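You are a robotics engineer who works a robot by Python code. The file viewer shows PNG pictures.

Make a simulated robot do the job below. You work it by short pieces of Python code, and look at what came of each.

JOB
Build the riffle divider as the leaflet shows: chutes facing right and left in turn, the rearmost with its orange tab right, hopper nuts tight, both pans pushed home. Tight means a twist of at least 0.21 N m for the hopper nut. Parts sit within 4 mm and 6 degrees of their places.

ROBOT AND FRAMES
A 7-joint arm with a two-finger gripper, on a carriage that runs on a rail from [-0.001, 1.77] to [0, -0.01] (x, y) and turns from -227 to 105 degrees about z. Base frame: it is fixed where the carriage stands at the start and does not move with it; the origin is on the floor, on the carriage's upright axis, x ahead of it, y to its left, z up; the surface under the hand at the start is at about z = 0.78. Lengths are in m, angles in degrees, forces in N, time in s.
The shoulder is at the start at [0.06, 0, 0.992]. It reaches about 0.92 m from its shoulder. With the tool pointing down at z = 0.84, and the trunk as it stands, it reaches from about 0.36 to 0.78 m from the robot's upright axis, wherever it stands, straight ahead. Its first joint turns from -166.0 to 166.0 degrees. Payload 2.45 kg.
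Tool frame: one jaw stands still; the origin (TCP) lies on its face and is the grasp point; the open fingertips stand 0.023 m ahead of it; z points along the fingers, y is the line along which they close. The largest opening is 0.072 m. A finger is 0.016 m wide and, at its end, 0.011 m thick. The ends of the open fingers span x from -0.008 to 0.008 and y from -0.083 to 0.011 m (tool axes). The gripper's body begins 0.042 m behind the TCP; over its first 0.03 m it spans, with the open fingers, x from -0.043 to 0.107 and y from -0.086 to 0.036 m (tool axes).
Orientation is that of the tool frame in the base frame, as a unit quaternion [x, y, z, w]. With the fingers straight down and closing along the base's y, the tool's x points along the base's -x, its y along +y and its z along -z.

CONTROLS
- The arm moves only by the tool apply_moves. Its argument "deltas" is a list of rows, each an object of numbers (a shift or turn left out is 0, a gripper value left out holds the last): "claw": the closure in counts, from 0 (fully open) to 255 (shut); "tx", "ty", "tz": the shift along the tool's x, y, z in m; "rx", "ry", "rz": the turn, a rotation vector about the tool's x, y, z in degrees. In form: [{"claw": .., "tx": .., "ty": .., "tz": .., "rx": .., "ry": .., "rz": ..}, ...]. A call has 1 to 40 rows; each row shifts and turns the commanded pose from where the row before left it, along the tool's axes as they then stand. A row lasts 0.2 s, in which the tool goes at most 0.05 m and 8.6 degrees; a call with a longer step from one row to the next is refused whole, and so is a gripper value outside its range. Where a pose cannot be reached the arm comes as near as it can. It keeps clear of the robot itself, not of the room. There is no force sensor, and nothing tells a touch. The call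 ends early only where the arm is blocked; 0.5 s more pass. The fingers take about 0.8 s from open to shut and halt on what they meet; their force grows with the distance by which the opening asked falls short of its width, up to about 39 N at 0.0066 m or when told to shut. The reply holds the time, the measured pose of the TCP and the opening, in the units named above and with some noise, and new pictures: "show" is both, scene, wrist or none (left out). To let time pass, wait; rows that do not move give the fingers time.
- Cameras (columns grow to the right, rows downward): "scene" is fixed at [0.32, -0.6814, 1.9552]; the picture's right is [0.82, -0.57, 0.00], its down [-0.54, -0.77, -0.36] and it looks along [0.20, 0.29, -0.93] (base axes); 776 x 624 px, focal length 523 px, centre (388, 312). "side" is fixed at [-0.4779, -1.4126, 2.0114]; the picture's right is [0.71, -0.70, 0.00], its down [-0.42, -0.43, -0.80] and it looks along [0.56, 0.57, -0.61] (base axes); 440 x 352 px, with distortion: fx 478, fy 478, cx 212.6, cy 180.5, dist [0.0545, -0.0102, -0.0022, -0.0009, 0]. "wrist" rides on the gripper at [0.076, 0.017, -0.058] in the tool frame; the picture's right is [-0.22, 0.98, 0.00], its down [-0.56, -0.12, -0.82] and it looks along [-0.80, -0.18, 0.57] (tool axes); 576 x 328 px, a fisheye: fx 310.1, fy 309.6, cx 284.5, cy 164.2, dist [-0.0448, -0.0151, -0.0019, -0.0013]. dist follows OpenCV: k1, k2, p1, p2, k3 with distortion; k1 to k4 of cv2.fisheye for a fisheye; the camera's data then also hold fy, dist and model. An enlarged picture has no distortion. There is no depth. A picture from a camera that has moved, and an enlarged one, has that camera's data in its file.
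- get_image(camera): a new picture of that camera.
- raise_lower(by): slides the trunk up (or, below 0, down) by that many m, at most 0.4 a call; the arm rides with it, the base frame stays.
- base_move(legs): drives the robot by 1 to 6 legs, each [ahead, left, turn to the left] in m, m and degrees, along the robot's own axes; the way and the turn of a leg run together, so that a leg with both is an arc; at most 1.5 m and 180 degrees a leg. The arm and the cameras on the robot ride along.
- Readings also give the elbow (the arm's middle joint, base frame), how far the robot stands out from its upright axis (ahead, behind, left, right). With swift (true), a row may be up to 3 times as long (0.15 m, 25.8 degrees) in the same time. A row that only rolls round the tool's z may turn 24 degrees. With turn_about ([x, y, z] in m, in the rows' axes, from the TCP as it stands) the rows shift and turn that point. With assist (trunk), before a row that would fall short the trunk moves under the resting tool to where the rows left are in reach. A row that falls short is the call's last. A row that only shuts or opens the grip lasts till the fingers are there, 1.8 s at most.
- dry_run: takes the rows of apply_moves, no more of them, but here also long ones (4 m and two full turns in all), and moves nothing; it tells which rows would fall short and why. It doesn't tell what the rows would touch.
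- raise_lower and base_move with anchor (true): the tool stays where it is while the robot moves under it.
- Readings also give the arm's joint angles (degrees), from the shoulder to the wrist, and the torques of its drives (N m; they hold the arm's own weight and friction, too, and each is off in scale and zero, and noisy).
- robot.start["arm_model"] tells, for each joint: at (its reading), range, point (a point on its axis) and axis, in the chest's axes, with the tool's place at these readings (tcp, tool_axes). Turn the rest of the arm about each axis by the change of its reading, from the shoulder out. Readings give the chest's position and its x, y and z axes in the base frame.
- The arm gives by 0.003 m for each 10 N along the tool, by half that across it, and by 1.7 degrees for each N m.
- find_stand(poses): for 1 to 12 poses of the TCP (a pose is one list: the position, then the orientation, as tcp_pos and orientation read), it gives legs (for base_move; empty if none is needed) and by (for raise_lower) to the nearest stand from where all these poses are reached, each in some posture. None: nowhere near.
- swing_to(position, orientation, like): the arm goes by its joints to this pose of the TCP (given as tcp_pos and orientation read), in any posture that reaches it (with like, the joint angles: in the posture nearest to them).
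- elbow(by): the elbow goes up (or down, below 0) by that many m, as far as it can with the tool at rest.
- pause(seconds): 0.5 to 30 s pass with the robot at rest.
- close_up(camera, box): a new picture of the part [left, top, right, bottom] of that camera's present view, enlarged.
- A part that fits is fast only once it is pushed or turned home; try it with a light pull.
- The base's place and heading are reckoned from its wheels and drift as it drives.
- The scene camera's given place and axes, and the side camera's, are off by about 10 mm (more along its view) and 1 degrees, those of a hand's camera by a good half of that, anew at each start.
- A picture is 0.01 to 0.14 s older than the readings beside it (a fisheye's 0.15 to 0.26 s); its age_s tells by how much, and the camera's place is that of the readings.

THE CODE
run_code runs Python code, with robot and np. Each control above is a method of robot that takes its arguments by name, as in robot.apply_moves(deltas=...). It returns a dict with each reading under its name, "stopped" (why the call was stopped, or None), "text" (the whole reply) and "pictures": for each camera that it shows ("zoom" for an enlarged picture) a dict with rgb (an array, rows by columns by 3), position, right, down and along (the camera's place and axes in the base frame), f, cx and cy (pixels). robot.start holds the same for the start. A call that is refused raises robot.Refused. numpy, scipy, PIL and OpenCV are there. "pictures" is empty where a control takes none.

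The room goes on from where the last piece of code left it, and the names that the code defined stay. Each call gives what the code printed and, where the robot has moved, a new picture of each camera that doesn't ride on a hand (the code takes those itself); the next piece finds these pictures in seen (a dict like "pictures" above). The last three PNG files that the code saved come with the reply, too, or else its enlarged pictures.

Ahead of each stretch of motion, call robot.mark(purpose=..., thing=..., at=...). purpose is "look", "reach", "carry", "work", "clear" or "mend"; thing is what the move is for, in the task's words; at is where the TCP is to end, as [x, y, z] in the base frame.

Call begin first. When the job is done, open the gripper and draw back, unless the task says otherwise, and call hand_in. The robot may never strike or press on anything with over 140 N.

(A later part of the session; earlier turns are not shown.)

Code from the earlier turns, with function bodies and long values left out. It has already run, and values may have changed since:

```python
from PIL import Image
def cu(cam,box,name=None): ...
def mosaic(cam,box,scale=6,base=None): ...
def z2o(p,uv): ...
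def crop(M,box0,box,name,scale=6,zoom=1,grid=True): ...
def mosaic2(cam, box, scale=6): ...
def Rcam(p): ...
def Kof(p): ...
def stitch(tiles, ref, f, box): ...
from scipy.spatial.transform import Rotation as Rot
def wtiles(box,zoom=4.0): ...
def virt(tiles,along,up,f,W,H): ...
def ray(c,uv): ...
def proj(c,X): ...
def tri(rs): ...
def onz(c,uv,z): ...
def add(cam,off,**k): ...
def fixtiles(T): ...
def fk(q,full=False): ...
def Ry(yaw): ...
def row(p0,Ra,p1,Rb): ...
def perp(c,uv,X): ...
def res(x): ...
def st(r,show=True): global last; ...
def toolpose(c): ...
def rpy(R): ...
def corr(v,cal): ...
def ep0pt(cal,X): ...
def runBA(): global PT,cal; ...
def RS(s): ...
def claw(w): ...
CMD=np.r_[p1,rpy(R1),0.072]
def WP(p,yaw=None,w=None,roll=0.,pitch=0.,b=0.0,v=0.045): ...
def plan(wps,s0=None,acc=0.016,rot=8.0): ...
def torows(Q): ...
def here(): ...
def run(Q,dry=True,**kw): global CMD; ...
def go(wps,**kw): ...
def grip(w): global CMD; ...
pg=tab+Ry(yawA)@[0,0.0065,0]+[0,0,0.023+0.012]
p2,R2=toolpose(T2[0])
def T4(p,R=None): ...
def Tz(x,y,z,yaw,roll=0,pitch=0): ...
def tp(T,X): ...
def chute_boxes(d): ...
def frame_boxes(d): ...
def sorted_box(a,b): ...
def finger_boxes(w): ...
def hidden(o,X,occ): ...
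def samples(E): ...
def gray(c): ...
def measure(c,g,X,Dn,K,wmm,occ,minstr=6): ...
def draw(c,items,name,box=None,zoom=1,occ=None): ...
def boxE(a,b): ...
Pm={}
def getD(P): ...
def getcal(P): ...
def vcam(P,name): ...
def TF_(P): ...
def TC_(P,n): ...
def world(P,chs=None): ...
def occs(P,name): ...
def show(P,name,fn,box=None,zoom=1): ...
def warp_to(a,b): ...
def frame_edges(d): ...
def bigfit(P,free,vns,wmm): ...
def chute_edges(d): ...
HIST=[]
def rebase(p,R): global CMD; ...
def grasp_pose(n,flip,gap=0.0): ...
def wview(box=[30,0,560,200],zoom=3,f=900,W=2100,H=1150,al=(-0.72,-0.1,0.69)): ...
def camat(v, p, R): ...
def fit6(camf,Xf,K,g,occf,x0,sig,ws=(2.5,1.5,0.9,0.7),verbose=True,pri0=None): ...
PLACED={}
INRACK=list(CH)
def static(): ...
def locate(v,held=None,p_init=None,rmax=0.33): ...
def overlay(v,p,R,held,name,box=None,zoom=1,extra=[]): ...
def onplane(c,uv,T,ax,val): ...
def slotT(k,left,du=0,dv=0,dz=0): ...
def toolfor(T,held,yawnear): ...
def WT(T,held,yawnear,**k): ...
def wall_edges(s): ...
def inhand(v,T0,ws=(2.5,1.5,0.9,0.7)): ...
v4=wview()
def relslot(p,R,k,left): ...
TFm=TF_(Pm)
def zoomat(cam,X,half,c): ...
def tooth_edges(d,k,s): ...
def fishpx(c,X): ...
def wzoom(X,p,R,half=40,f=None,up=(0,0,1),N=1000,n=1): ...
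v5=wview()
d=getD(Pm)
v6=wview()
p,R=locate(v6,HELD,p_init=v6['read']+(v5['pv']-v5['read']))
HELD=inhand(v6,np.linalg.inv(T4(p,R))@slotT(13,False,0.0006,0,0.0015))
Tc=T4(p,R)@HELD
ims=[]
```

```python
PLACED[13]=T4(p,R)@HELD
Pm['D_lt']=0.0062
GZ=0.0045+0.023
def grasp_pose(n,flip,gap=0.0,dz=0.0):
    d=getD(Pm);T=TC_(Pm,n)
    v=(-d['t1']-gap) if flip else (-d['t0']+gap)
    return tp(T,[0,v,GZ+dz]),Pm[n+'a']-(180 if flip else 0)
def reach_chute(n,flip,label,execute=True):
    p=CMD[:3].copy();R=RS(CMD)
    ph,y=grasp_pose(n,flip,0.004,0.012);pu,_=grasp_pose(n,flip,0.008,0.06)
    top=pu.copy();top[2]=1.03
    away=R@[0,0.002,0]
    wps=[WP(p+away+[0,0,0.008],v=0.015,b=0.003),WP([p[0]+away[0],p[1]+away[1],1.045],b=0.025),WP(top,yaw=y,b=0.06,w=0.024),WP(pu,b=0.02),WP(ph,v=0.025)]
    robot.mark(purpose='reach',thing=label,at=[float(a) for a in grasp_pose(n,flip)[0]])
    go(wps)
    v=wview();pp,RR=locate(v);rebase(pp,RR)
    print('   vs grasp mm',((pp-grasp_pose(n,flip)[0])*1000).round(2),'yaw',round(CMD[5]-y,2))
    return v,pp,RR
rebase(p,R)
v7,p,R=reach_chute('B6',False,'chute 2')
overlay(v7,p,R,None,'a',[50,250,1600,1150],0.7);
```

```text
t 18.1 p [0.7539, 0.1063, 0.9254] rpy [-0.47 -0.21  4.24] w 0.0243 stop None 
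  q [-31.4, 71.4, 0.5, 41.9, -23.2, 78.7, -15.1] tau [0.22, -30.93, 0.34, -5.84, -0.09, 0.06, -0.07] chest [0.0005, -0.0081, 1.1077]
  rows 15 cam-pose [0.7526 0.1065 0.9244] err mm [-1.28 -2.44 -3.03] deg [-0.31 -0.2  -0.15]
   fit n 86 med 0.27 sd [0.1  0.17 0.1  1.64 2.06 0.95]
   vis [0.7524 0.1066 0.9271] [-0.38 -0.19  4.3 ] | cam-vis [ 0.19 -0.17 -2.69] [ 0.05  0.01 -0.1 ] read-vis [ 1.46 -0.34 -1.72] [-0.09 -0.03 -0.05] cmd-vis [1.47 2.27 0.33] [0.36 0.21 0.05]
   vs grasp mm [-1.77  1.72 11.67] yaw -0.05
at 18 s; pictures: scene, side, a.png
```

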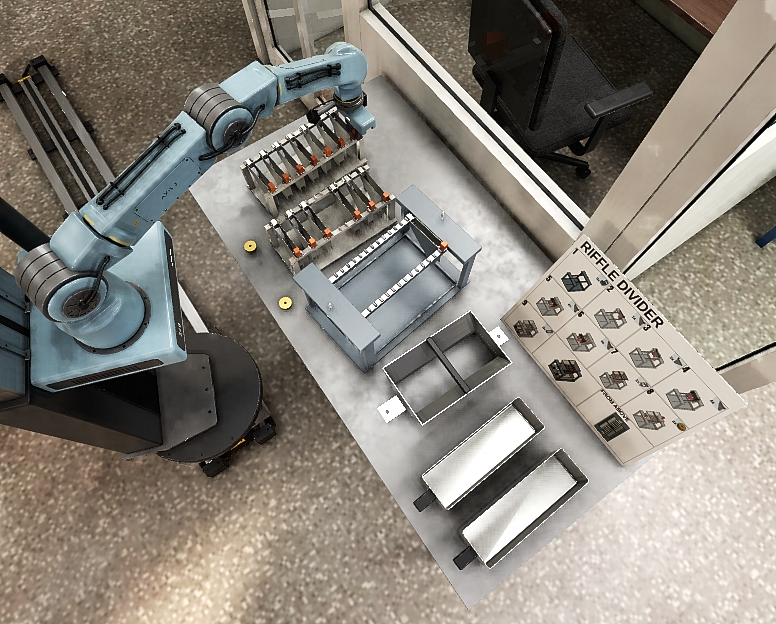

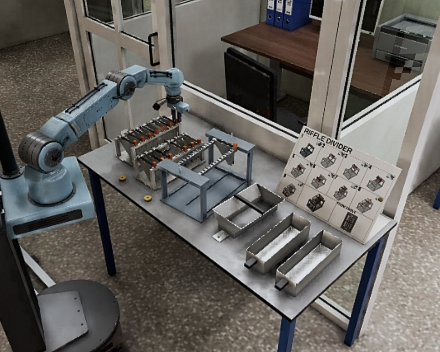

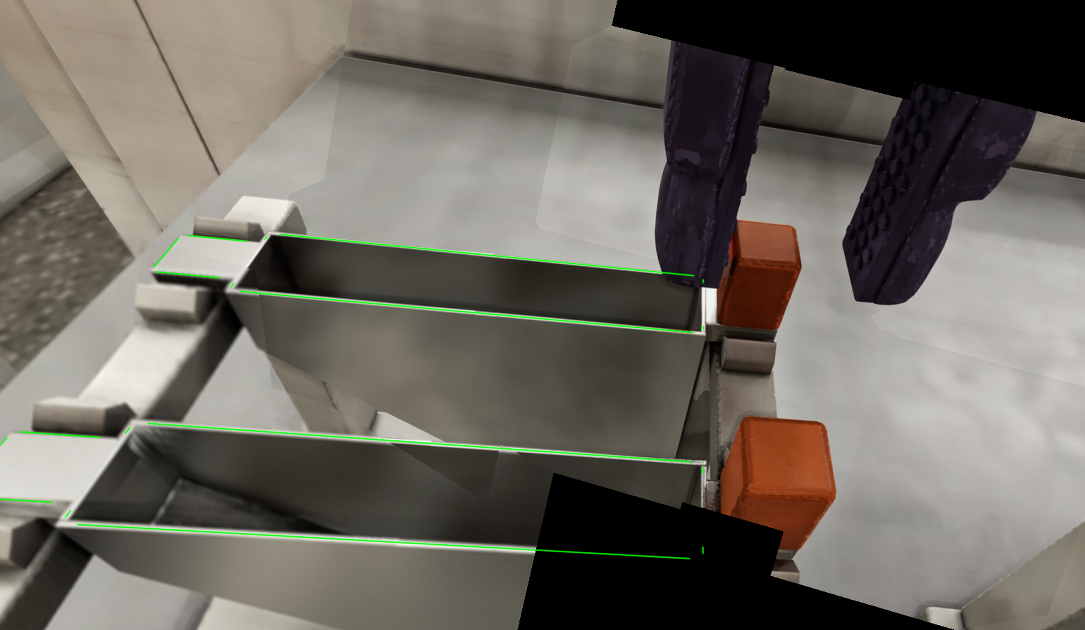

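```python
def TS(s): return T4(s[:3],RS(s))
chain=T4(pg,Ry(1.3));reb=T4(p2+[0.0003,-0.00015,0.0004],R2)
def err(pv,Rv,ch): return ((pv-ch[:3,3])*1000).round(2),Rot.from_matrix(Rv@ch[:3,:3].T).as_rotvec(degrees=True).round(2)
print('w2',*err(reb[:3,3],R2,chain))
for h,rb in zip(HIST,[1,1,0,1,1]):
    ch=chain@np.linalg.inv(reb)@TS(h['cmd']);h['chain']=ch
    print(h['t'],'vis',*err(h['pv'],h['Rv'],ch),'read',*err(h['read'],h['readR'],ch),'cam',*err(h['p'],h['R'],ch))
    if rb: chain=ch;reb=T4(h['pv'],h['Rv'])
print(len(HIST),chain)
```

```text
w2 [-1.64  3.02  0.68] [ 0.08  0.19 -0.11]
10.0 vis [-1.95  1.28  0.78] [0.14 0.27 0.13] read [-1.52 -0.26  0.21] [0.2  0.3  0.11] cam [-2.34  1.   -0.7 ] [0.17 0.26 0.15]
13.3 vis [-0.71  2.43  2.86] [-0.12  0.01  0.17] read [-0.06  0.51  1.63] [-0.06 -0.11  0.03] cam [-1.26  0.78 -0.45] [-0.19  0.02  0.15]
14.1 vis [-0.1   2.16  5.52] [-0.15 -0.21  0.15] read [-0.71  0.98  4.28] [-0.14 -0.35  0.18] cam [-1.54 -0.03  2.03] [-0.1  -0.31  0.14]
14.7 vis [-0.01  2.24  1.52] [0.15 0.14 0.19] read [-0.41 -0.52 -0.22] [0.3  0.02 0.18] cam [-0.19  0.55 -0.59] [0.19 0.13 0.13]
18.1 vis [-3.03  0.25  2.16] [-0.22 -0.07  0.14] read [-1.56 -0.09  0.44] [-0.3  -0.1   0.09] cam [-2.84  0.08 -0.53] [-0.16 -0.06  0.04]
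5 [[-0.9974 -0.0725  0.0025  0.7555]
 [-0.0725  0.9974 -0.0026  0.1064]
 [-0.0023 -0.0028 -1.      0.925 ]
 [ 0.      0.      0.      1.    ]]
at 18 s; pictures: none, as the robot has not moved
```

```python
CMD=np.r_[chain[:3,3],rpy(chain[:3,:3]),CMD[6]]
ED=[(np.array([0.587,-0.097,0.943]),0,np.array([-1.64,3.02,0.68])/1000)]+[(h['chain'][:3,3],0,h['pv']-h['chain'][:3,3]) for h in HIST if h['t']!=14.1]
ER=np.array([0,0.05,0.14])
def Epred(p,yaw):
    X=np.array([e[0] for e in ED]);Y=np.array([e[2] for e in ED]);F=np.array([np.cos(np.radians(e[1])) for e in ED])
    def k(A,fa,B,fb):
        c=np.array([0.62,-0.1,0.95]);return 4+((A-c)@(B-c).T)*(4/0.15**2)*0.5+0.5*np.outer(fa,fb)+0.5*np.exp(-0.5*((A[:,None]-B[None])**2).sum(-1)/0.1**2)*(0.5+0.5*np.outer(fa,fb))
    Kk=k(X,F,X,F)+0.5*np.eye(len(X));return (k(np.array(p)[None],np.array([np.cos(np.radians(yaw))]),X,F)@np.linalg.solve(Kk,Y))[0]
def withE(wps,E0=None,local=False):
    # E0: error measured here; fades into the predicted one with distance
    out=[];yaw=CMD[5];p0_=CMD[:3]
    for k in wps:
        k=dict(k);yaw=yaw if k['yaw'] is None else k['yaw']-ER[2]
        if k['yaw'] is not None: k['yaw']=yaw
        k['roll']-=ER[0];k['pitch']-=ER[1]
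        E=Epred(k['p'],yaw)
        if E0 is not None:
            a=np.exp(-(np.linalg.norm((k['p']-p0_)[:2])/0.05)**2);E=E+a*(E0-Epred(p0_,CMD[5]))
        k['p']=k['p']-E;out.append(k)
    return out
def look(held=None,learn=True,**kw):
    global ELOC,HELD,PV,RV
    v=wview(**kw)
    if held is not None: HELD=held=inhand(v,held)
    PV,RV=locate(v,held,p_init=0.5*(v['cmd'][:3]+Epred(v['cmd'][:3],v['cmd'][5]))+0.25*(v['p']+v['read'])+0.5*VOFF(v))
    ELOC=PV-CMD[:3];print('   E',(ELOC*1000).round(2),'pred',(Epred(CMD[:3],CMD[5])*1000).round(2))
    if learn: ED.append((CMD[:3].copy(),CMD[5],ELOC.copy()))
    return v
def VOFF(v):
    w=np.array([np.exp(-np.sum((h['p']-v['p'])**2)/0.1**2)*(1.2+np.trace(h['R'].T@v['R'])/1.0)+1e-6 for h in HIST])
    return (np.array([h['pv']-(h['p']+h['read'])/2 for h in HIST])*w[:,None]).sum(0)/w.sum()
PV,RV=v7['pv'],v7['Rv'];ELOC=PV-CMD[:3]
def take(n,flip):
    global HELD
    pg_,y=grasp_pose(n,flip,0.0002)
    go(withE([WP(grasp_pose(n,flip,0.0008,0.003)[0],yaw=y,v=0.008,b=0.002),WP(pg_,v=0.005,w=0.017)],ELOC))
    r=grip(0.0);assert 0.010<r['grip_width']<0.0135
    INRACK.remove(n)
    HELD=np.linalg.inv(T4(grasp_pose(n,flip,0.0002)[0],Ry(y)))@TC_(Pm,n)
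    v=look(HELD,learn=False)
    Tr=np.linalg.inv(TC_(Pm,n))@T4(PV,RV)@HELD;print('   chute moved in rack',(Tr[:3,3]*1000).round(2))
    return v
v=take('B6',False)
def carry_wps(k,left,yaw_to,du=-0.0035):
    p=PV;hw=lambda T,**kw:WT(T,HELD,yaw_to,**kw)
    up=slotT(k,left,du-0.012,0.008,0.125)
    return [WP(p+[0,0,0.012],v=0.02,b=0.005),WP([p[0],p[1],1.045],b=0.012),
            WP(p+(toolfor(up,HELD,yaw_to)[0]-p)*0.12*np.array([1,1,0])+[0,0,1.105-p[2]],yaw=CMD[5]+(toolfor(up,HELD,yaw_to)[1][2]-CMD[5])*0.12,b=0.03),
            hw(up,b=0.02),hw(slotT(k,left,du-0.004,0.006,0.05),b=0.015),hw(slotT(k,left,du,0.0005,0.014),v=0.02)]
Q=plan(withE(carry_wps(12,True,-180),ELOC),rot=8.4);print(Q[:,:6].round(3));print(len(Q),robot.dry_run(deltas=torows(Q))['text'])
```

```text
t 19.1 p [0.7564, 0.105, 0.9144] rpy [0.01 0.23 4.13] w 0.0169 stop None 
  q [-31.2, 73.4, 0.6, 39.4, -23.3, 79.7, -15.8] tau [-0.29, -32.18, 0.33, -5.46, -0.04, -0.07, -0.11] chest [0.0005, -0.0082, 1.1077]
  rows 2 cam-pose [0.7564 0.1041 0.9149] err mm [-0.79 -0.78  1.54] deg [-0.13  0.16  0.11]
t 19.9 p [0.7565, 0.1049, 0.9144] rpy [0.01 0.23 4.13] w 0.0122 stop None 
  q [-31.2, 73.4, 0.6, 39.4, -23.3, 79.7, -15.8] tau [-0.59, -31.66, 0.26, -5.63, -0.03, 0.05, -0.06] chest [0.0006, -0.0082, 1.1077]
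   fit n 54 med 0.23 sd [0.33 0.17 0.34 4.2  3.87 4.06]
   in hand shift mm [ 1.05 -0.4  -0.61] deg [-0.17 -0.02 -0.21] pos [0.0012 0.0466 0.0267]
   fit n 40 med 0.27 sd [0.12 0.23 0.19 2.17 2.93 1.18]
   vis [0.7549 0.1056 0.9152] [0.01 0.09 4.27] | cam-vis [ 1.59 -1.65 -0.34] [-0.11  0.01  0.05] read-vis [ 1.55 -0.68 -0.83] [-0.01  0.14 -0.14] cmd-vis [ 2.27 -0.68 -1.9 ] [ 0.   -0.14 -0.06]
   E [-2.27  0.68  1.9 ] pred [-2.93  0.29  2.01]
   chute moved in rack [-0.43  0.04  0.55]
[[   0.757    0.105    0.913    0.      -0.05     4.21 ]
 [   0.757    0.105    0.927    0.      -0.05     4.21 ]
 [   0.757    0.105    0.956    0.      -0.05     4.21 ]
 [   0.757    0.105    0.999    0.      -0.05     4.21 ]
 [   0.757    0.103    1.043    0.      -0.05     3.221]
 [   0.753    0.087    1.069    0.      -0.05    -5.034]
 [   0.749    0.072    1.089   -0.001   -0.05   -13.31 ]
 [   0.745    0.056    1.099   -0.006   -0.049  -21.586]
 [   0.741    0.041    1.103   -0.014   -0.048  -29.862]
 [   0.737    0.026    1.104   -0.022   -0.047  -38.138]
 [   0.733    0.01     1.104   -0.031   -0.046  -46.414]
 [   0.729   -0.005    1.105   -0.04    -0.045  -54.69 ]
 [   0.725   -0.021    1.105   -0.049   -0.044  -62.966]
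 [   0.721   -0.036    1.106   -0.058   -0.043  -71.242]
 [   0.717   -0.052    1.106   -0.066   -0.042  -79.518]
 [   0.713   -0.067    1.106   -0.075   -0.041  -87.794]
 [   0.709   -0.082    1.107   -0.084   -0.04   -96.07 ]
 [   0.705   -0.098    1.107   -0.093   -0.039 -104.346]
 [   0.701   -0.113    1.108   -0.102   -0.038 -112.622]
 [   0.697   -0.129    1.108   -0.11    -0.037 -120.898]
 [   0.693   -0.144    1.109   -0.119   -0.036 -129.174]
 [   0.69    -0.16     1.109   -0.128   -0.035 -137.45 ]
 [   0.686   -0.175    1.11    -0.137   -0.034 -145.726]
 [   0.682   -0.19     1.11    -0.146   -0.033 -154.002]
 [   0.678   -0.206    1.11    -0.154   -0.032 -162.278]
 [   0.674   -0.221    1.106   -0.163   -0.031 -170.554]
 [   0.677   -0.224    1.066   -0.166   -0.031 -173.037]
 [   0.681   -0.222    1.032   -0.166   -0.031 -173.037]
 [   0.683   -0.218    1.011   -0.166   -0.031 -173.037]
 [   0.684   -0.216    1.      -0.166   -0.031 -173.037]]
30 every row is in reach
at 20 s; pictures: scene, side, 280_zoom.png, 281_zoom.png, 282_zoom.png
```

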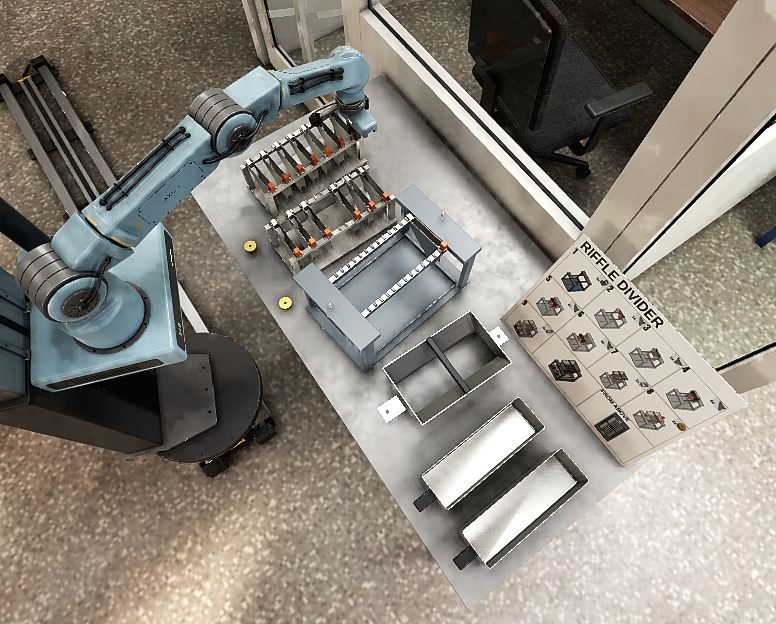

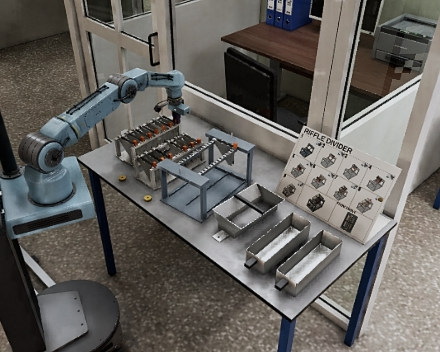

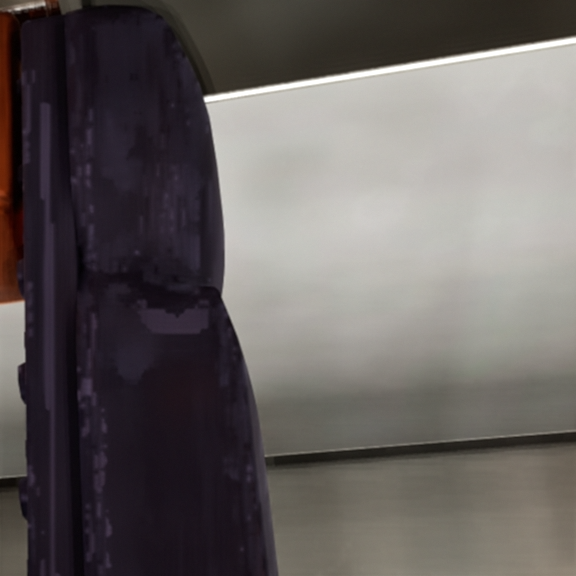

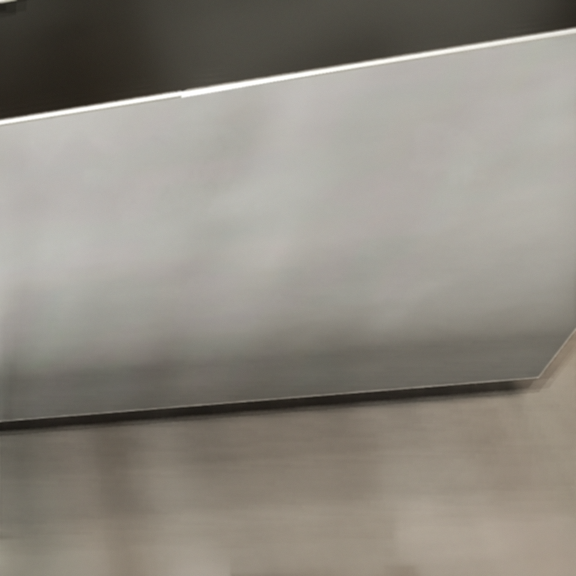

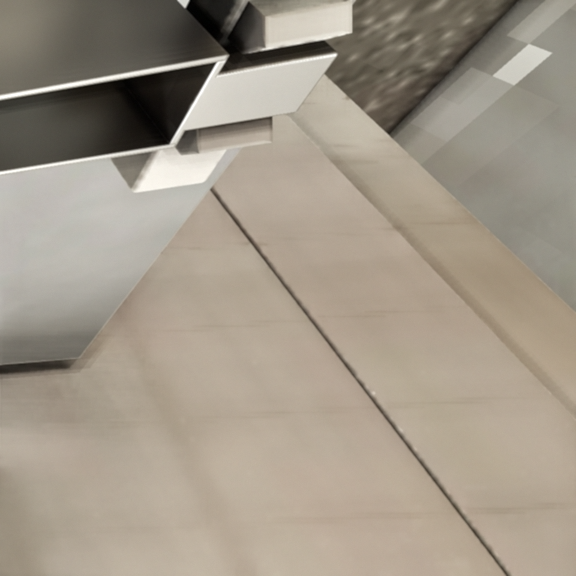

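```python
def carry(k,left,yaw_to,label,**kw):
    robot.mark(purpose='carry',thing=label,at=[float(a) for a in toolfor(slotT(k,left),HELD,yaw_to)[0]])
    run(plan(withE(carry_wps(k,left,yaw_to,**kw),ELOC),rot=8.4))
    v=look(HELD);Tr=relslot(PV,RV,k,left);return v,Tr
v,Tr=carry(12,True,-180,'chute 2 (tab left)')
overlay(v,PV,RV,HELD,'a',[50,250,1600,1150],0.7);
```

```text
t 26.2 p [0.6827, -0.2175, 1.0006] rpy [  -0.22    0.13 -173.23] w 0.0122 stop None 
  q [-21.1, 59.8, -38.0, 64.7, 13.5, 78.4, 114.0] tau [0.1, -28.37, -6.1, -4.87, 0.05, 0.2, -0.05] chest [0.0005, -0.0082, 1.1077]
  rows 29 cam-pose [ 0.6828 -0.2173  1.    ] err mm [-0.76 -0.92 -0.18] deg [-0.02 -0.11 -0.19]
   fit n 52 med 0.43 sd [0.33 0.23 0.35 4.58 3.43 4.41]
   in hand shift mm [ 0.24  0.25 -0.1 ] deg [ 0.08 -0.02  0.01] pos [0.0015 0.0469 0.0267]
   fit n 139 med 0.31 sd [0.11 0.16 0.09 0.55 0.75 0.65]
   vis [ 0.6836 -0.2151  1.0034] [  -0.07   -0.   -173.13] | cam-vis [-0.78 -2.18 -3.37] [ 0.07 -0.07 -0.1 ] read-vis [-0.9  -2.37 -2.81] [ 0.17 -0.11 -0.1 ] cmd-vis [-0.02 -1.25 -3.19] [0.09 0.04 0.09]
   E [0.02 1.25 3.19] pred [-0.56  1.73  1.5 ]
   vs slot mm [-2.95 -1.34 15.8 ] deg [-0.01  0.04 -0.25]
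at 26 s; pictures: scene, side, a.png
```

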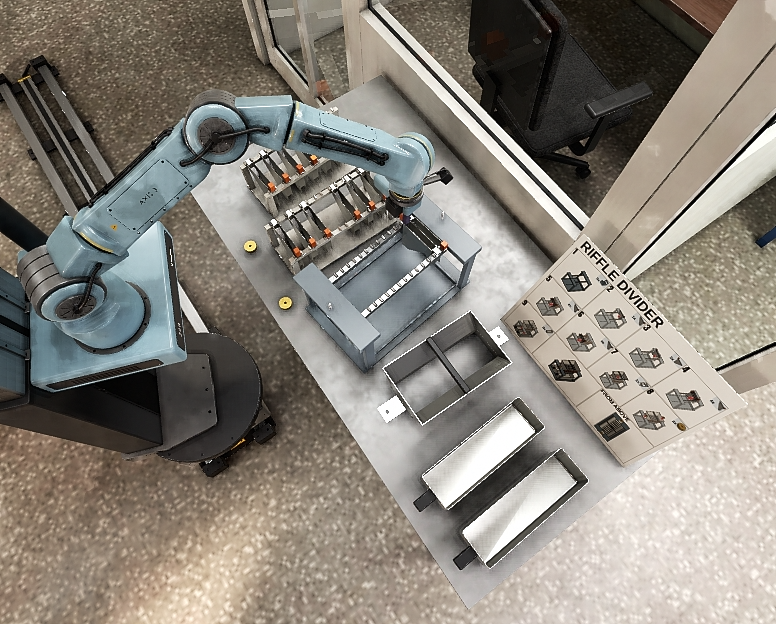

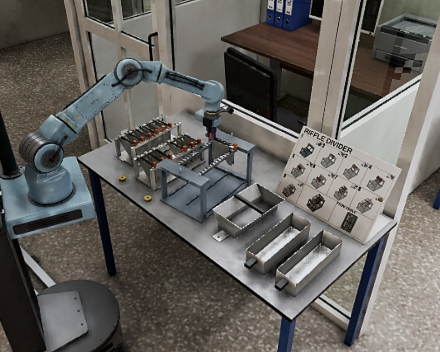

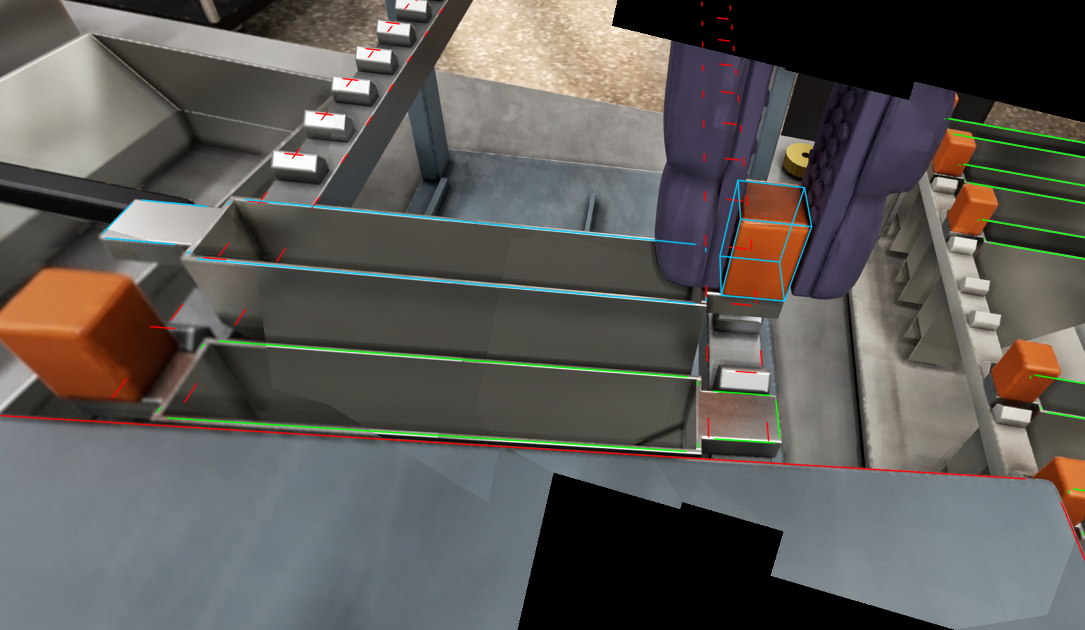

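```python
def lower(k,left,yaw_to,du=0.0,dz=0.0003):
    hw=lambda T,**kw:WT(T,HELD,yaw_to,**kw)
    Q=plan(withE([hw(slotT(k,left,du-0.0003,0,0.0085),b=0.003,v=0.008),hw(slotT(k,left,du,0,dz),v=0.005)],ELOC))
    run(Q);v=look(HELD,learn=False);return v,relslot(PV,RV,k,left)
v,Tr=lower(12,True,-180)
overlay(v,PV,RV,HELD,'a',[50,400,1500,1000],0.7);
```

```text
t 27.1 p [0.6856, -0.2161, 0.9879] rpy [  -0.1     0.24 -172.89] w 0.0122 stop None 
  q [-21.1, 61.0, -37.6, 64.8, 14.5, 76.8, 114.3] tau [0.16, -28.22, -5.35, -3.63, 0.08, 0.37, 0.02] chest [0.0006, -0.0081, 1.1077]
  rows 3 cam-pose [ 0.685  -0.2156  0.9864] err mm [-1.17 -0.96  1.62] deg [-0.01 -0.19  0.2 ]
   fit n 45 med 0.27 sd [0.37 0.19 0.41 4.46 4.38 4.28]
   in hand shift mm [-0.05  0.26  0.03] deg [0.07 0.07 0.05] pos [0.0014 0.0471 0.0268]
   fit n 131 med 0.29 sd [0.12 0.22 0.11 0.69 0.75 0.86]
   vis [ 0.6859 -0.2123  0.9886] [   0.04    0.05 -172.9 ] | cam-vis [-0.96 -3.37 -2.26] [ 0.1  -0.11  0.08] read-vis [-0.34 -3.85 -0.75] [ 0.16 -0.17  0.01] cmd-vis [ 0.21 -2.41 -3.88] [ 0.11  0.08 -0.13]
   E [-0.21  2.41  3.88] pred [-0.1   1.26  2.87]
   vs slot mm [-0.12  0.92  1.03] deg [-0.06 -0.09 -0.06]
at 27 s; pictures: scene, side, a.png
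```

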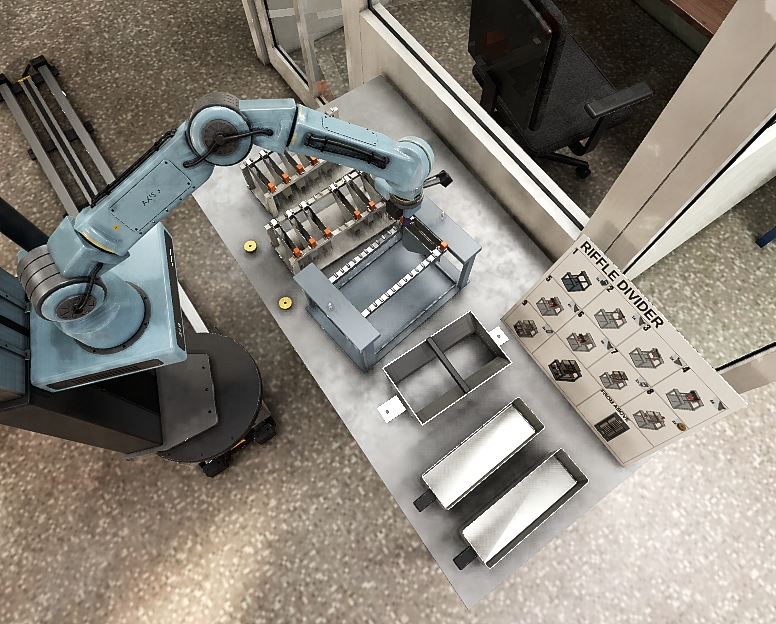

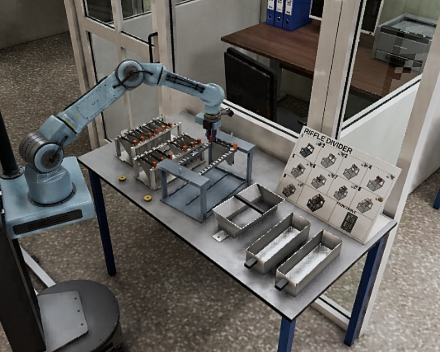

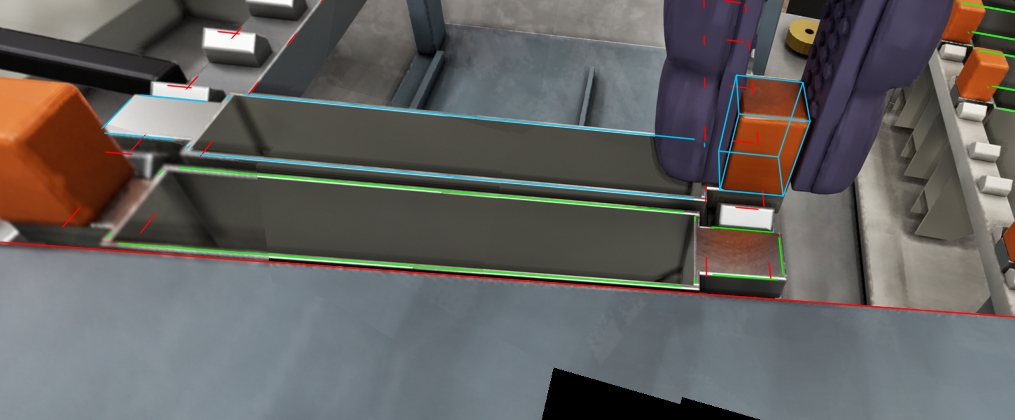

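```python
def release(k,left,label):
    robot.mark(purpose='clear',thing=label,at=[float(PV[0]),float(PV[1]),float(PV[2]+0.05)])
    Tr=np.linalg.inv(slotT(k,False))@T4(PV,RV)@HELD
    assert Tr[2,3]<0.0032 and abs(Tr[0,3])<0.0018, Tr
    T=T4(PV,RV)@HELD;T[2,3]=slotT(k,left)[2,3];PLACED[k]=T
    grip(0.025)
def reach_chute(n,flip,label):
    p=PV.copy();R=RV
    ph,y=grasp_pose(n,flip,0.005,0.012);pu,_=grasp_pose(n,flip,0.0065,0.06)
    top=pu.copy();top[2]=1.035
    away=R@[0,0.0025,0]
    wps=[WP(p+away+[0,0,0.008],v=0.015,b=0.003),WP([p[0]+away[0],p[1]+away[1],1.045],b=0.02),WP(top,yaw=y,b=0.04,w=0.025),WP(pu,b=0.02),WP(ph,v=0.025)]
    robot.mark(purpose='reach',thing=label,at=[float(a) for a in grasp_pose(n,flip)[0]])
    Q=plan(withE(wps,ELOC),rot=8.4)
    run(Q);v=look()
    print('   vs grasp mm',((PV-grasp_pose(n,flip)[0])*1000).round(2),'yaw',round((rpy(RV)[2]-y+180)%360-180,2))
    return v
release(12,True,'chute 2')
v=reach_chute('A6',True,'chute 3')
overlay(v,PV,RV,None,'a',[600,250,2100,1150],0.6);
```

```text
t 27.7 p [0.6849, -0.2151, 0.9856] rpy [  -0.11    0.12 -172.89] w 0.0249 stop None 
  q [-21.1, 61.0, -37.6, 64.9, 14.6, 76.7, 114.3] tau [-0.63, -28.33, -6.03, -4.79, 0.1, 0.28, -0.04] chest [0.0005, -0.0081, 1.1076]
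t 30.0 p [0.7163, -0.1107, 0.9263] rpy [   0.34   -0.12 -178.74] w 0.0249 stop None 
  q [-30.3, 67.6, -38.4, 62.7, 20.0, 73.0, 129.6] tau [-0.85, -29.94, -6.12, -4.08, 0.27, 0.04, -0.08] chest [0.0005, -0.0082, 1.1077]
  rows 9 cam-pose [ 0.7143 -0.1109  0.9244] err mm [-0.88 -0.03 -0.39] deg [-0.32  0.05  0.08]
   fit n 102 med 0.25 sd [0.2  0.23 0.21 1.07 1.21 1.38]
   vis [ 0.7152 -0.1091  0.9272] [   0.29   -0.15 -178.58] | cam-vis [-0.91 -1.79 -2.74] [-0.04 -0.05 -0.07] read-vis [ 1.06 -1.56 -0.88] [-0.06 -0.04 -0.16] cmd-vis [-0.03 -1.76 -2.34] [ 0.29 -0.1  -0.14]
   E [0.03 1.76 2.34] pred [-0.85  0.63  2.6 ]
   vs grasp mm [ 1.01 -3.89 11.73] yaw 0.0
at 30 s; pictures: scene, side, a.png
```

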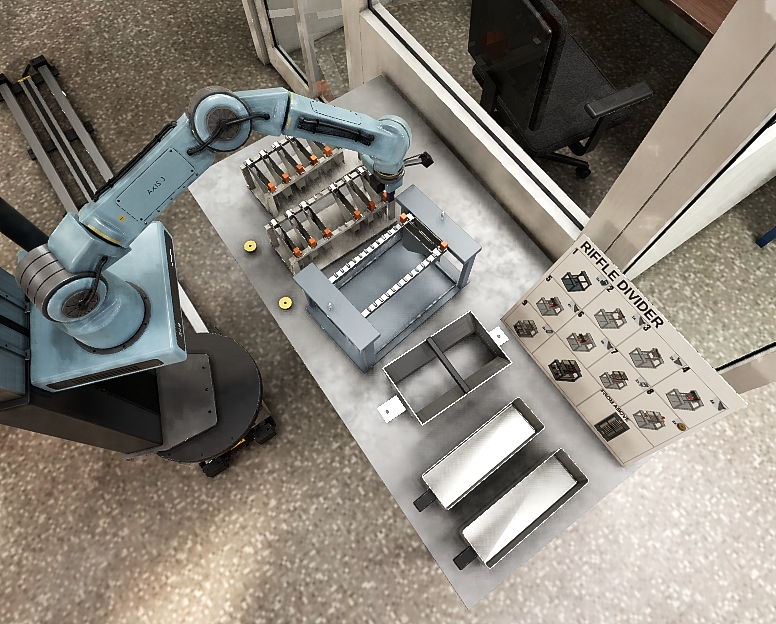

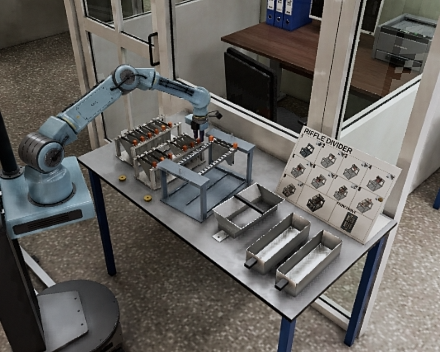

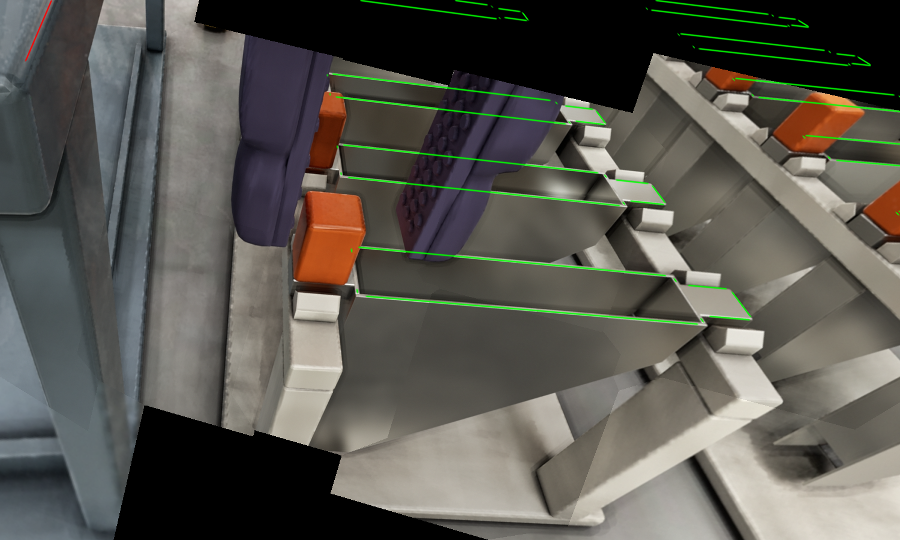

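```python
def take(n,flip):
    global HELD,PV,RV,ELOC
    pg_,y=grasp_pose(n,flip,0.0002)
    go(withE([WP(grasp_pose(n,flip,0.0008,0.003)[0],yaw=y,v=0.008,b=0.002),WP(pg_,v=0.005,w=0.017)],ELOC))
    r=grip(0.0);assert 0.010<r['grip_width']<0.0135
    INRACK.remove(n)
    v=wview();HELD=inhand(v,np.linalg.inv(T4(pg_,Ry(y)))@TC_(Pm,n))
    PV,RV=CMD[:3]+ELOC,RS(CMD)
    return v
def carry_wps(k,left,yaw_to,du=-0.0035):
    p=PV;hw=lambda T,**kw:WT(T,HELD,yaw_to,**kw)
    up=slotT(k,left,du-0.008,0.008,0.13)
    return [WP(p+[0,0,0.012],v=0.02,b=0.005),WP([p[0],p[1],1.05],b=0.012),
            WP(p+(toolfor(up,HELD,yaw_to)[0]-p)*0.12*np.array([1,1,0])+[0,0,1.112-p[2]],yaw=CMD[5]+(toolfor(up,HELD,yaw_to)[1][2]-CMD[5])*0.12,b=0.025),
            hw(up,b=0.02),hw(slotT(k,left,du-0.003,0.006,0.05),b=0.015),hw(slotT(k,left,du,0.0,0.014),v=0.02)]
def okhover(Tr):
    e=Rot.from_matrix(Tr[:3,:3]).as_euler('xyz',degrees=True)
    assert -0.007<Tr[0,3]<0.0005 and abs(Tr[1,3])<0.004 and 0.009<Tr[2,3]<0.02 and np.abs(e).max()<1.5
v=take('A6',True)
v,Tr=carry(11,False,-180,'chute 3 (tab right)')
overlay(v,PV,RV,HELD,'a',[600,250,2100,1150],0.6);
```

```text
t 31.0 p [0.715, -0.1079, 0.9136] rpy [   0.34   -0.12 -178.74] w 0.0167 stop None 
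  q [-30.7, 68.3, -38.1, 63.3, 21.0, 71.4, 130.0] tau [0.02, -29.36, -6.33, -4.46, 0.14, 0.22, -0.15] chest [0.0006, -0.0082, 1.1077]
  rows 2 cam-pose [ 0.7144 -0.1071  0.9131] err mm [ 0.19  0.05 -0.06] deg [-0.32 -0.05  0.09]
t 31.8 p [0.715, -0.1078, 0.9137] rpy [   0.23   -0.   -178.74] w 0.0121 stop None 
  q [-30.7, 68.3, -38.1, 63.3, 21.0, 71.4, 130.0] tau [0.12, -29.21, -6.32, -4.24, 0.13, 0.12, -0.12] chest [0.0006, -0.0081, 1.1077]
   fit n 49 med 0.37 sd [0.43 0.26 0.47 3.79 2.86 3.55]
   in hand shift mm [-0.45 -0.38 -0.53] deg [ 0.43 -0.27  0.18] pos [-0.0003 -0.0599  0.0266]
t 35.1 p [0.6784, -0.3248, 0.9966] rpy [   0.47    0.2  -173.12] w 0.0121 stop None 
  q [-8.7, 65.0, -36.4, 51.7, 9.7, 84.6, 107.5] tau [-0.44, -30.78, -4.9, -4.69, 0.23, 0.09, -0.14] chest [0.0005, -0.0082, 1.1077]
  rows 14 cam-pose [ 0.6776 -0.325   0.9966] err mm [-2.88 -1.55 -2.42] deg [-0.18  0.05 -0.26]
   fit n 47 med 0.28 sd [0.43 0.25 0.46 3.9  4.04 3.64]
   in hand shift mm [-0.13  0.43  0.11] deg [0.08 0.02 0.14] pos [-0.0003 -0.0594  0.0266]
   fit n 33 med 0.27 sd [0.28 0.2  0.33 1.85 1.92 1.54]
   vis [ 0.6795 -0.3219  0.9995] [   0.62    0.14 -172.99] | cam-vis [-1.96 -3.03 -2.84] [ 0.01 -0.01  0.08] read-vis [-1.12 -2.85 -2.86] [ 0.15 -0.04 -0.13] cmd-vis [ 0.92 -1.47 -0.42] [ 0.19 -0.06  0.34]
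   E [-0.92  1.47  0.42] pred [0.67 1.96 2.8 ]
   vs slot mm [-4.69 -0.77 11.38] deg [-0.1   0.11 -0.62]
at 35 s; pictures: scene, side, a.png
```

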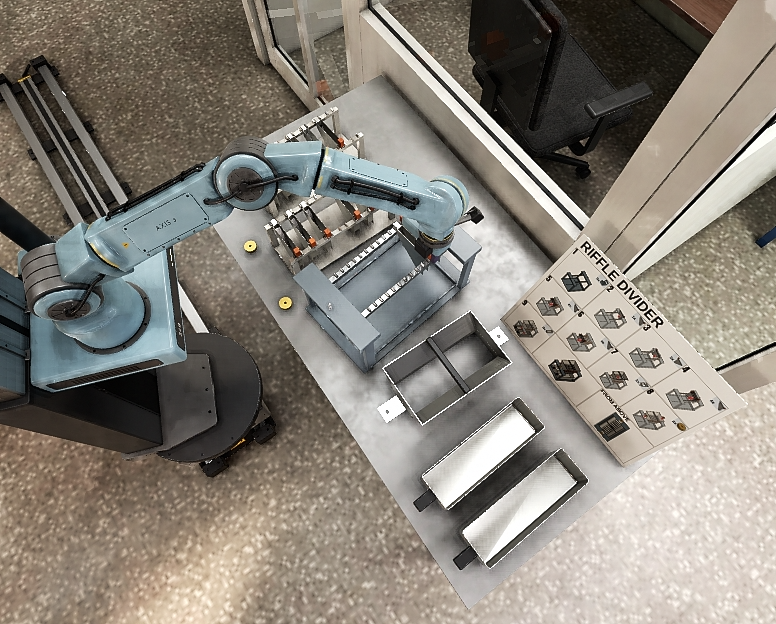

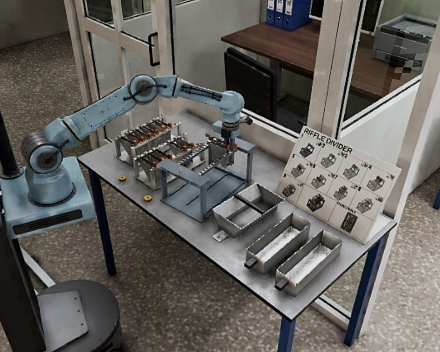

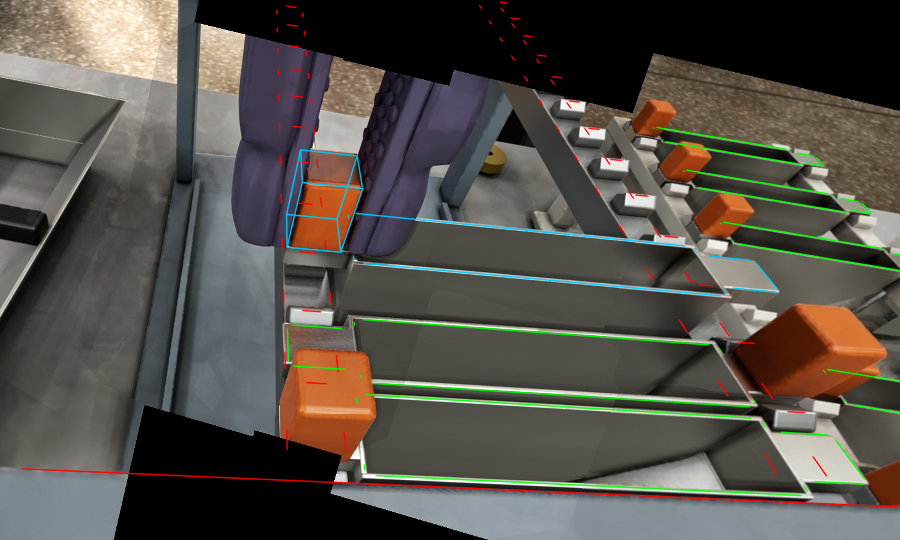

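```python
_static0=static
def static():
    X,Dn,K,occ=_static0();d=getD(Pm);Xc,Dc,Kc=samples([([s*d['cw'],-0.04,0],[s*d['cw'],0.04,0],'r',3) for s in(1,-1)])
    for k,T in PLACED.items(): X=np.vstack([X,tp(T,Xc)]);Dn=np.vstack([Dn,Dc@T[:3,:3].T]);K=np.r_[K,Kc]
    return X,Dn,K,occ
_wview0=wview
def wview(): return _wview0(box=[10,0,566,250],zoom=3,f=900,W=2300,H=1400,al=(-0.76,-0.1,0.64))
v=look(HELD,learn=False);Tr=relslot(PV,RV,11,False);okhover(Tr)
v,Tr=lower(11,False,-180)
overlay(v,PV,RV,HELD,'a',[800,500,2300,1300],0.6);
```

```text
fit n 46 med 0.35 sd [0.43 0.24 0.47 3.93 4.1  3.66]
   in hand shift mm [-0.07  0.06  0.15] deg [0.09 0.11 0.06] pos [-0.0003 -0.0594  0.0267]
   fit n 51 med 0.38 sd [0.22 0.2  0.3  1.66 1.59 1.36]
   vis [ 0.6795 -0.3219  0.9994] [   0.6     0.1  -173.01] | cam-vis [-1.94 -3.04 -2.78] [-0.   -0.06  0.1 ] read-vis [-1.09 -2.87 -2.8 ] [ 0.14 -0.09 -0.11] cmd-vis [ 0.95 -1.49 -0.36] [ 0.18 -0.11  0.36]
   E [-0.95  1.49  0.36] pred [-0.34  1.65  1.3 ]
   vs slot mm [-4.71 -0.79 11.27] deg [ 0.01  0.04 -0.69]
t 35.9 p [0.6845, -0.3227, 0.9877] rpy [   0.46    0.09 -172.66] w 0.0121 stop None 
  q [-8.5, 66.5, -36.1, 50.0, 9.8, 84.7, 107.7] tau [-0.06, -30.95, -5.04, -4.71, 0.22, 0.07, -0.04] chest [0.0006, -0.0082, 1.1077]
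  rows 3 cam-pose [ 0.6843 -0.3237  0.9873] err mm [-1.41 -1.81 -0.78] deg [ 0.01 -0.02 -0.12]
   fit n 39 med 0.19 sd [0.44 0.32 0.49 4.03 4.38 3.77]
   in hand shift mm [-0.09 -0.22 -0.  ] deg [-0.04  0.17  0.03] pos [-0.0004 -0.0596  0.0267]
   fit n 55 med 0.36 sd [0.22 0.24 0.26 1.35 1.32 1.28]
   vis [ 0.6845 -0.321   0.9911] [   0.6     0.12 -172.6 ] | cam-vis [-0.25 -2.7  -3.78] [-0.    0.01  0.02] read-vis [-0.02 -1.68 -3.36] [ 0.13  0.06 -0.06] cmd-vis [ 1.16 -0.89 -2.99] [-0.01  0.04  0.14]
   E [-1.16  0.89  2.99] pred [-0.33  1.63  1.29]
   vs slot mm [-0.05 -0.33  2.89] deg [-0.04 -0.16 -0.31]
at 36 s; pictures: scene, side, a.png
```

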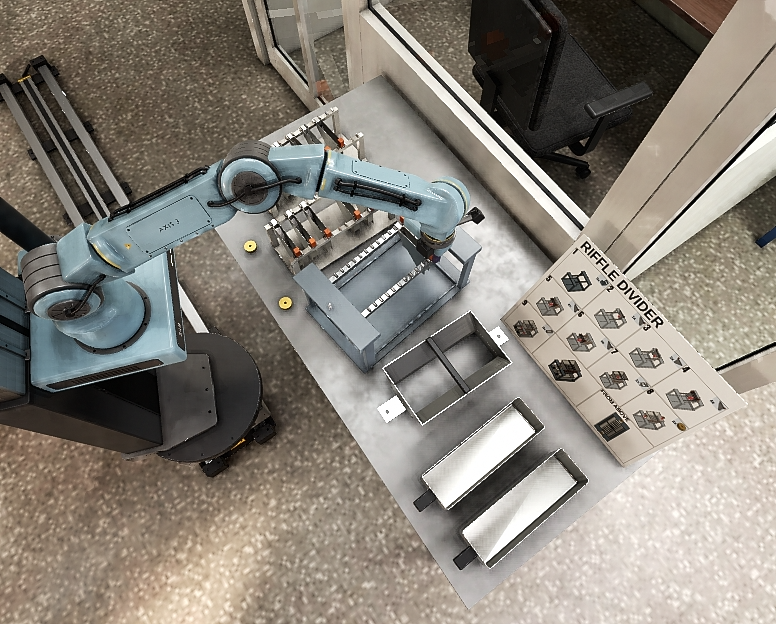

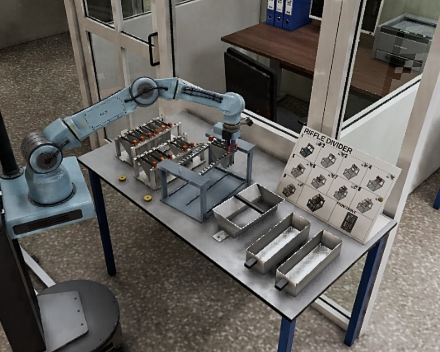

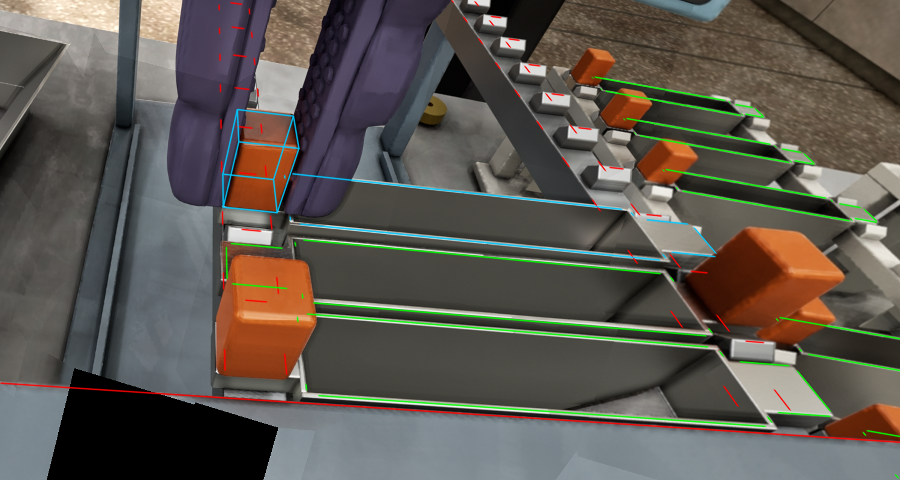

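```python
def release(k,left,label):
    global PV
    Tr=np.linalg.inv(slotT(k,False))@T4(PV,RV)@HELD
    assert Tr[2,3]<0.0042 and abs(Tr[0,3])<0.0018, Tr
    T=T4(PV,RV)@HELD;T[2,3]=slotT(k,left)[2,3];PLACED[k]=T
    if Tr[2,3]>0.0015:
        dz=Tr[2,3]-0.0007;s=CMD.copy();s[2]-=dz;PV=PV-[0,0,dz]
        s2=s.copy();s2[6]=0.025
        rows=torows(np.array([CMD,s,s2]));st(robot.apply_moves(deltas=rows));CMD[:]=s2
        robot.mark(purpose='clear',thing=label,at=[float(PV[0]),float(PV[1]),float(PV[2]+0.05)])
    else:
        robot.mark(purpose='clear',thing=label,at=[float(PV[0]),float(PV[1]),float(PV[2]+0.05)])
        grip(0.025)
def lower(k,left,yaw_to,du=0.0,dz=0.0003):
    hw=lambda T,**kw:WT(T,HELD,yaw_to,**kw)
    E0=ELOC.copy();E0[2]=max(E0[2],0.5*(E0[2]+Epred(CMD[:3],CMD[5])[2])+0.0008)
    Q=plan(withE([hw(slotT(k,left,du-0.0003,0,0.0085),b=0.003,v=0.008),hw(slotT(k,left,du,0,dz),v=0.005)],E0))
    run(Q);v=look(HELD,learn=False);return v,relslot(PV,RV,k,left)
def okgrasp(n,flip):
    e=Ry(grasp_pose(n,flip)[1]).T@(PV-grasp_pose(n,flip)[0]);assert abs(e[0])<0.005 and 0.0<e[1]<0.009 and -0.017<e[2]<-0.007,e
def pic(v,flip,name='a',held=True):
    return overlay(v,PV,RV,HELD if held else None,name,[800,500,2300,1300] if flip else [100,450,1600,1250],0.55)
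release(11,False,'chute 3')
v=reach_chute('A5',True,'chute 4');okgrasp('A5',True)
v=take('A5',True)
v,Tr=carry(10,True,0,'chute 4 (tab left)');pic(v,True);
```

```text
t 36.6 p [0.684, -0.3232, 0.9854] rpy [   0.59    0.19 -172.66] w 0.0252 stop None 
  q [-8.5, 66.6, -36.1, 50.1, 10.0, 84.4, 107.8] tau [-0.31, -30.74, -5.1, -4.45, 0.15, 0.06, -0.06] chest [0.0005, -0.0081, 1.1077]
t 39.2 p [0.6725, -0.1142, 0.9245] rpy [   0.11   -0.12 -178.63] w 0.0249 stop None 
  q [-33.2, 62.8, -39.1, 76.8, 25.2, 64.9, 125.6] tau [-0.02, -28.25, -6.53, -3.84, 0.22, 0.06, -0.14] chest [0.0011, -0.0082, 1.1084]
  rows 11 cam-pose [ 0.6696 -0.1141  0.9243] err mm [-3.24 -1.42 -1.12] deg [-0.15  0.08  0.12]
   fit n 159 med 0.24 sd [0.08 0.16 0.08 0.52 0.53 0.84]
   vis [ 0.6716 -0.1127  0.9288] [   0.04   -0.23 -178.67] | cam-vis [-2.06 -1.4  -4.5 ] [-0.1  -0.1   0.07] read-vis [ 0.85 -1.49 -4.33] [-0.07 -0.11  0.05] cmd-vis [ 1.18  0.02 -3.38] [ 0.05 -0.18 -0.05]
   E [-1.18 -0.02  3.38] pred [-0.37  1.47  2.  ]
   vs grasp mm [-0.67 -6.49 13.37] yaw -0.09
t 40.2 p [0.6735, -0.106, 0.9123] rpy [  -0.     -0.11 -178.62] w 0.0165 stop None 
  q [-33.7, 64.0, -38.7, 76.7, 26.3, 63.8, 126.3] tau [-0.38, -27.75, -6.75, -3.63, 0.25, 0.12, -0.1] chest [0.0012, -0.0082, 1.1084]
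  rows 3 cam-pose [ 0.6713 -0.1062  0.9129] err mm [-2.24  0.15  0.79] deg [-0.05  0.06  0.12]
t 40.9 p [0.6735, -0.1059, 0.9123] rpy [  -0.     -0.11 -178.62] w 0.012 stop None 
  q [-33.7, 64.0, -38.7, 76.7, 26.3, 63.8, 126.3] tau [-0.3, -27.72, -7.21, -3.71, 0.09, 0.03, -0.06] chest [0.0012, -0.0082, 1.1084]
   fit n 48 med 0.25 sd [0.44 0.2  0.46 3.76 2.83 3.62]
   in hand shift mm [-1.17 -0.32 -1.07] deg [ 0.47 -0.26  0.31] pos [-0.0009 -0.0598  0.026 ]
t 47.5 p [0.6468, -0.208, 1.0004] rpy [0.7  0.19 7.11] w 0.012 stop None 
  q [-1.1, 49.8, 4.5, 76.6, -20.8, 63.6, -38.8] tau [-0.83, -27.53, 1.11, -5.15, -0.05, -0.03, -0.06] chest [0.0013, -0.0083, 1.1084]
  rows 30 cam-pose [ 0.6454 -0.2069  0.9983] err mm [-3.28  0.88 -1.45] deg [ 0.27  0.04 -0.39]
   fit n 47 med 0.24 sd [0.44 0.22 0.46 3.74 3.03 3.61]
   in hand shift mm [-0.16  0.03 -0.02] deg [-0.07  0.08  0.04] pos [-0.001  -0.0598  0.026 ]
   fit n 82 med 0.31 sd [0.11 0.13 0.11 0.87 1.4  0.72]
   vis [ 0.6466 -0.2056  1.0011] [0.74 0.21 7.11] | cam-vis [-1.22 -1.27 -2.75] [ 0.01  0.01 -0.03] read-vis [ 0.22 -2.37 -0.65] [-0.03 -0.03 -0.  ] cmd-vis [ 2.06 -2.16 -1.3 ] [-0.26 -0.03  0.37]
   E [-2.06  2.16  1.3 ] pred [-1.05  2.23  1.58]
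   vs slot mm [-4.88  0.21 13.4 ] deg [ 0.33  0.03 -0.54]
at 48 s; pictures: scene, side, a.png
```

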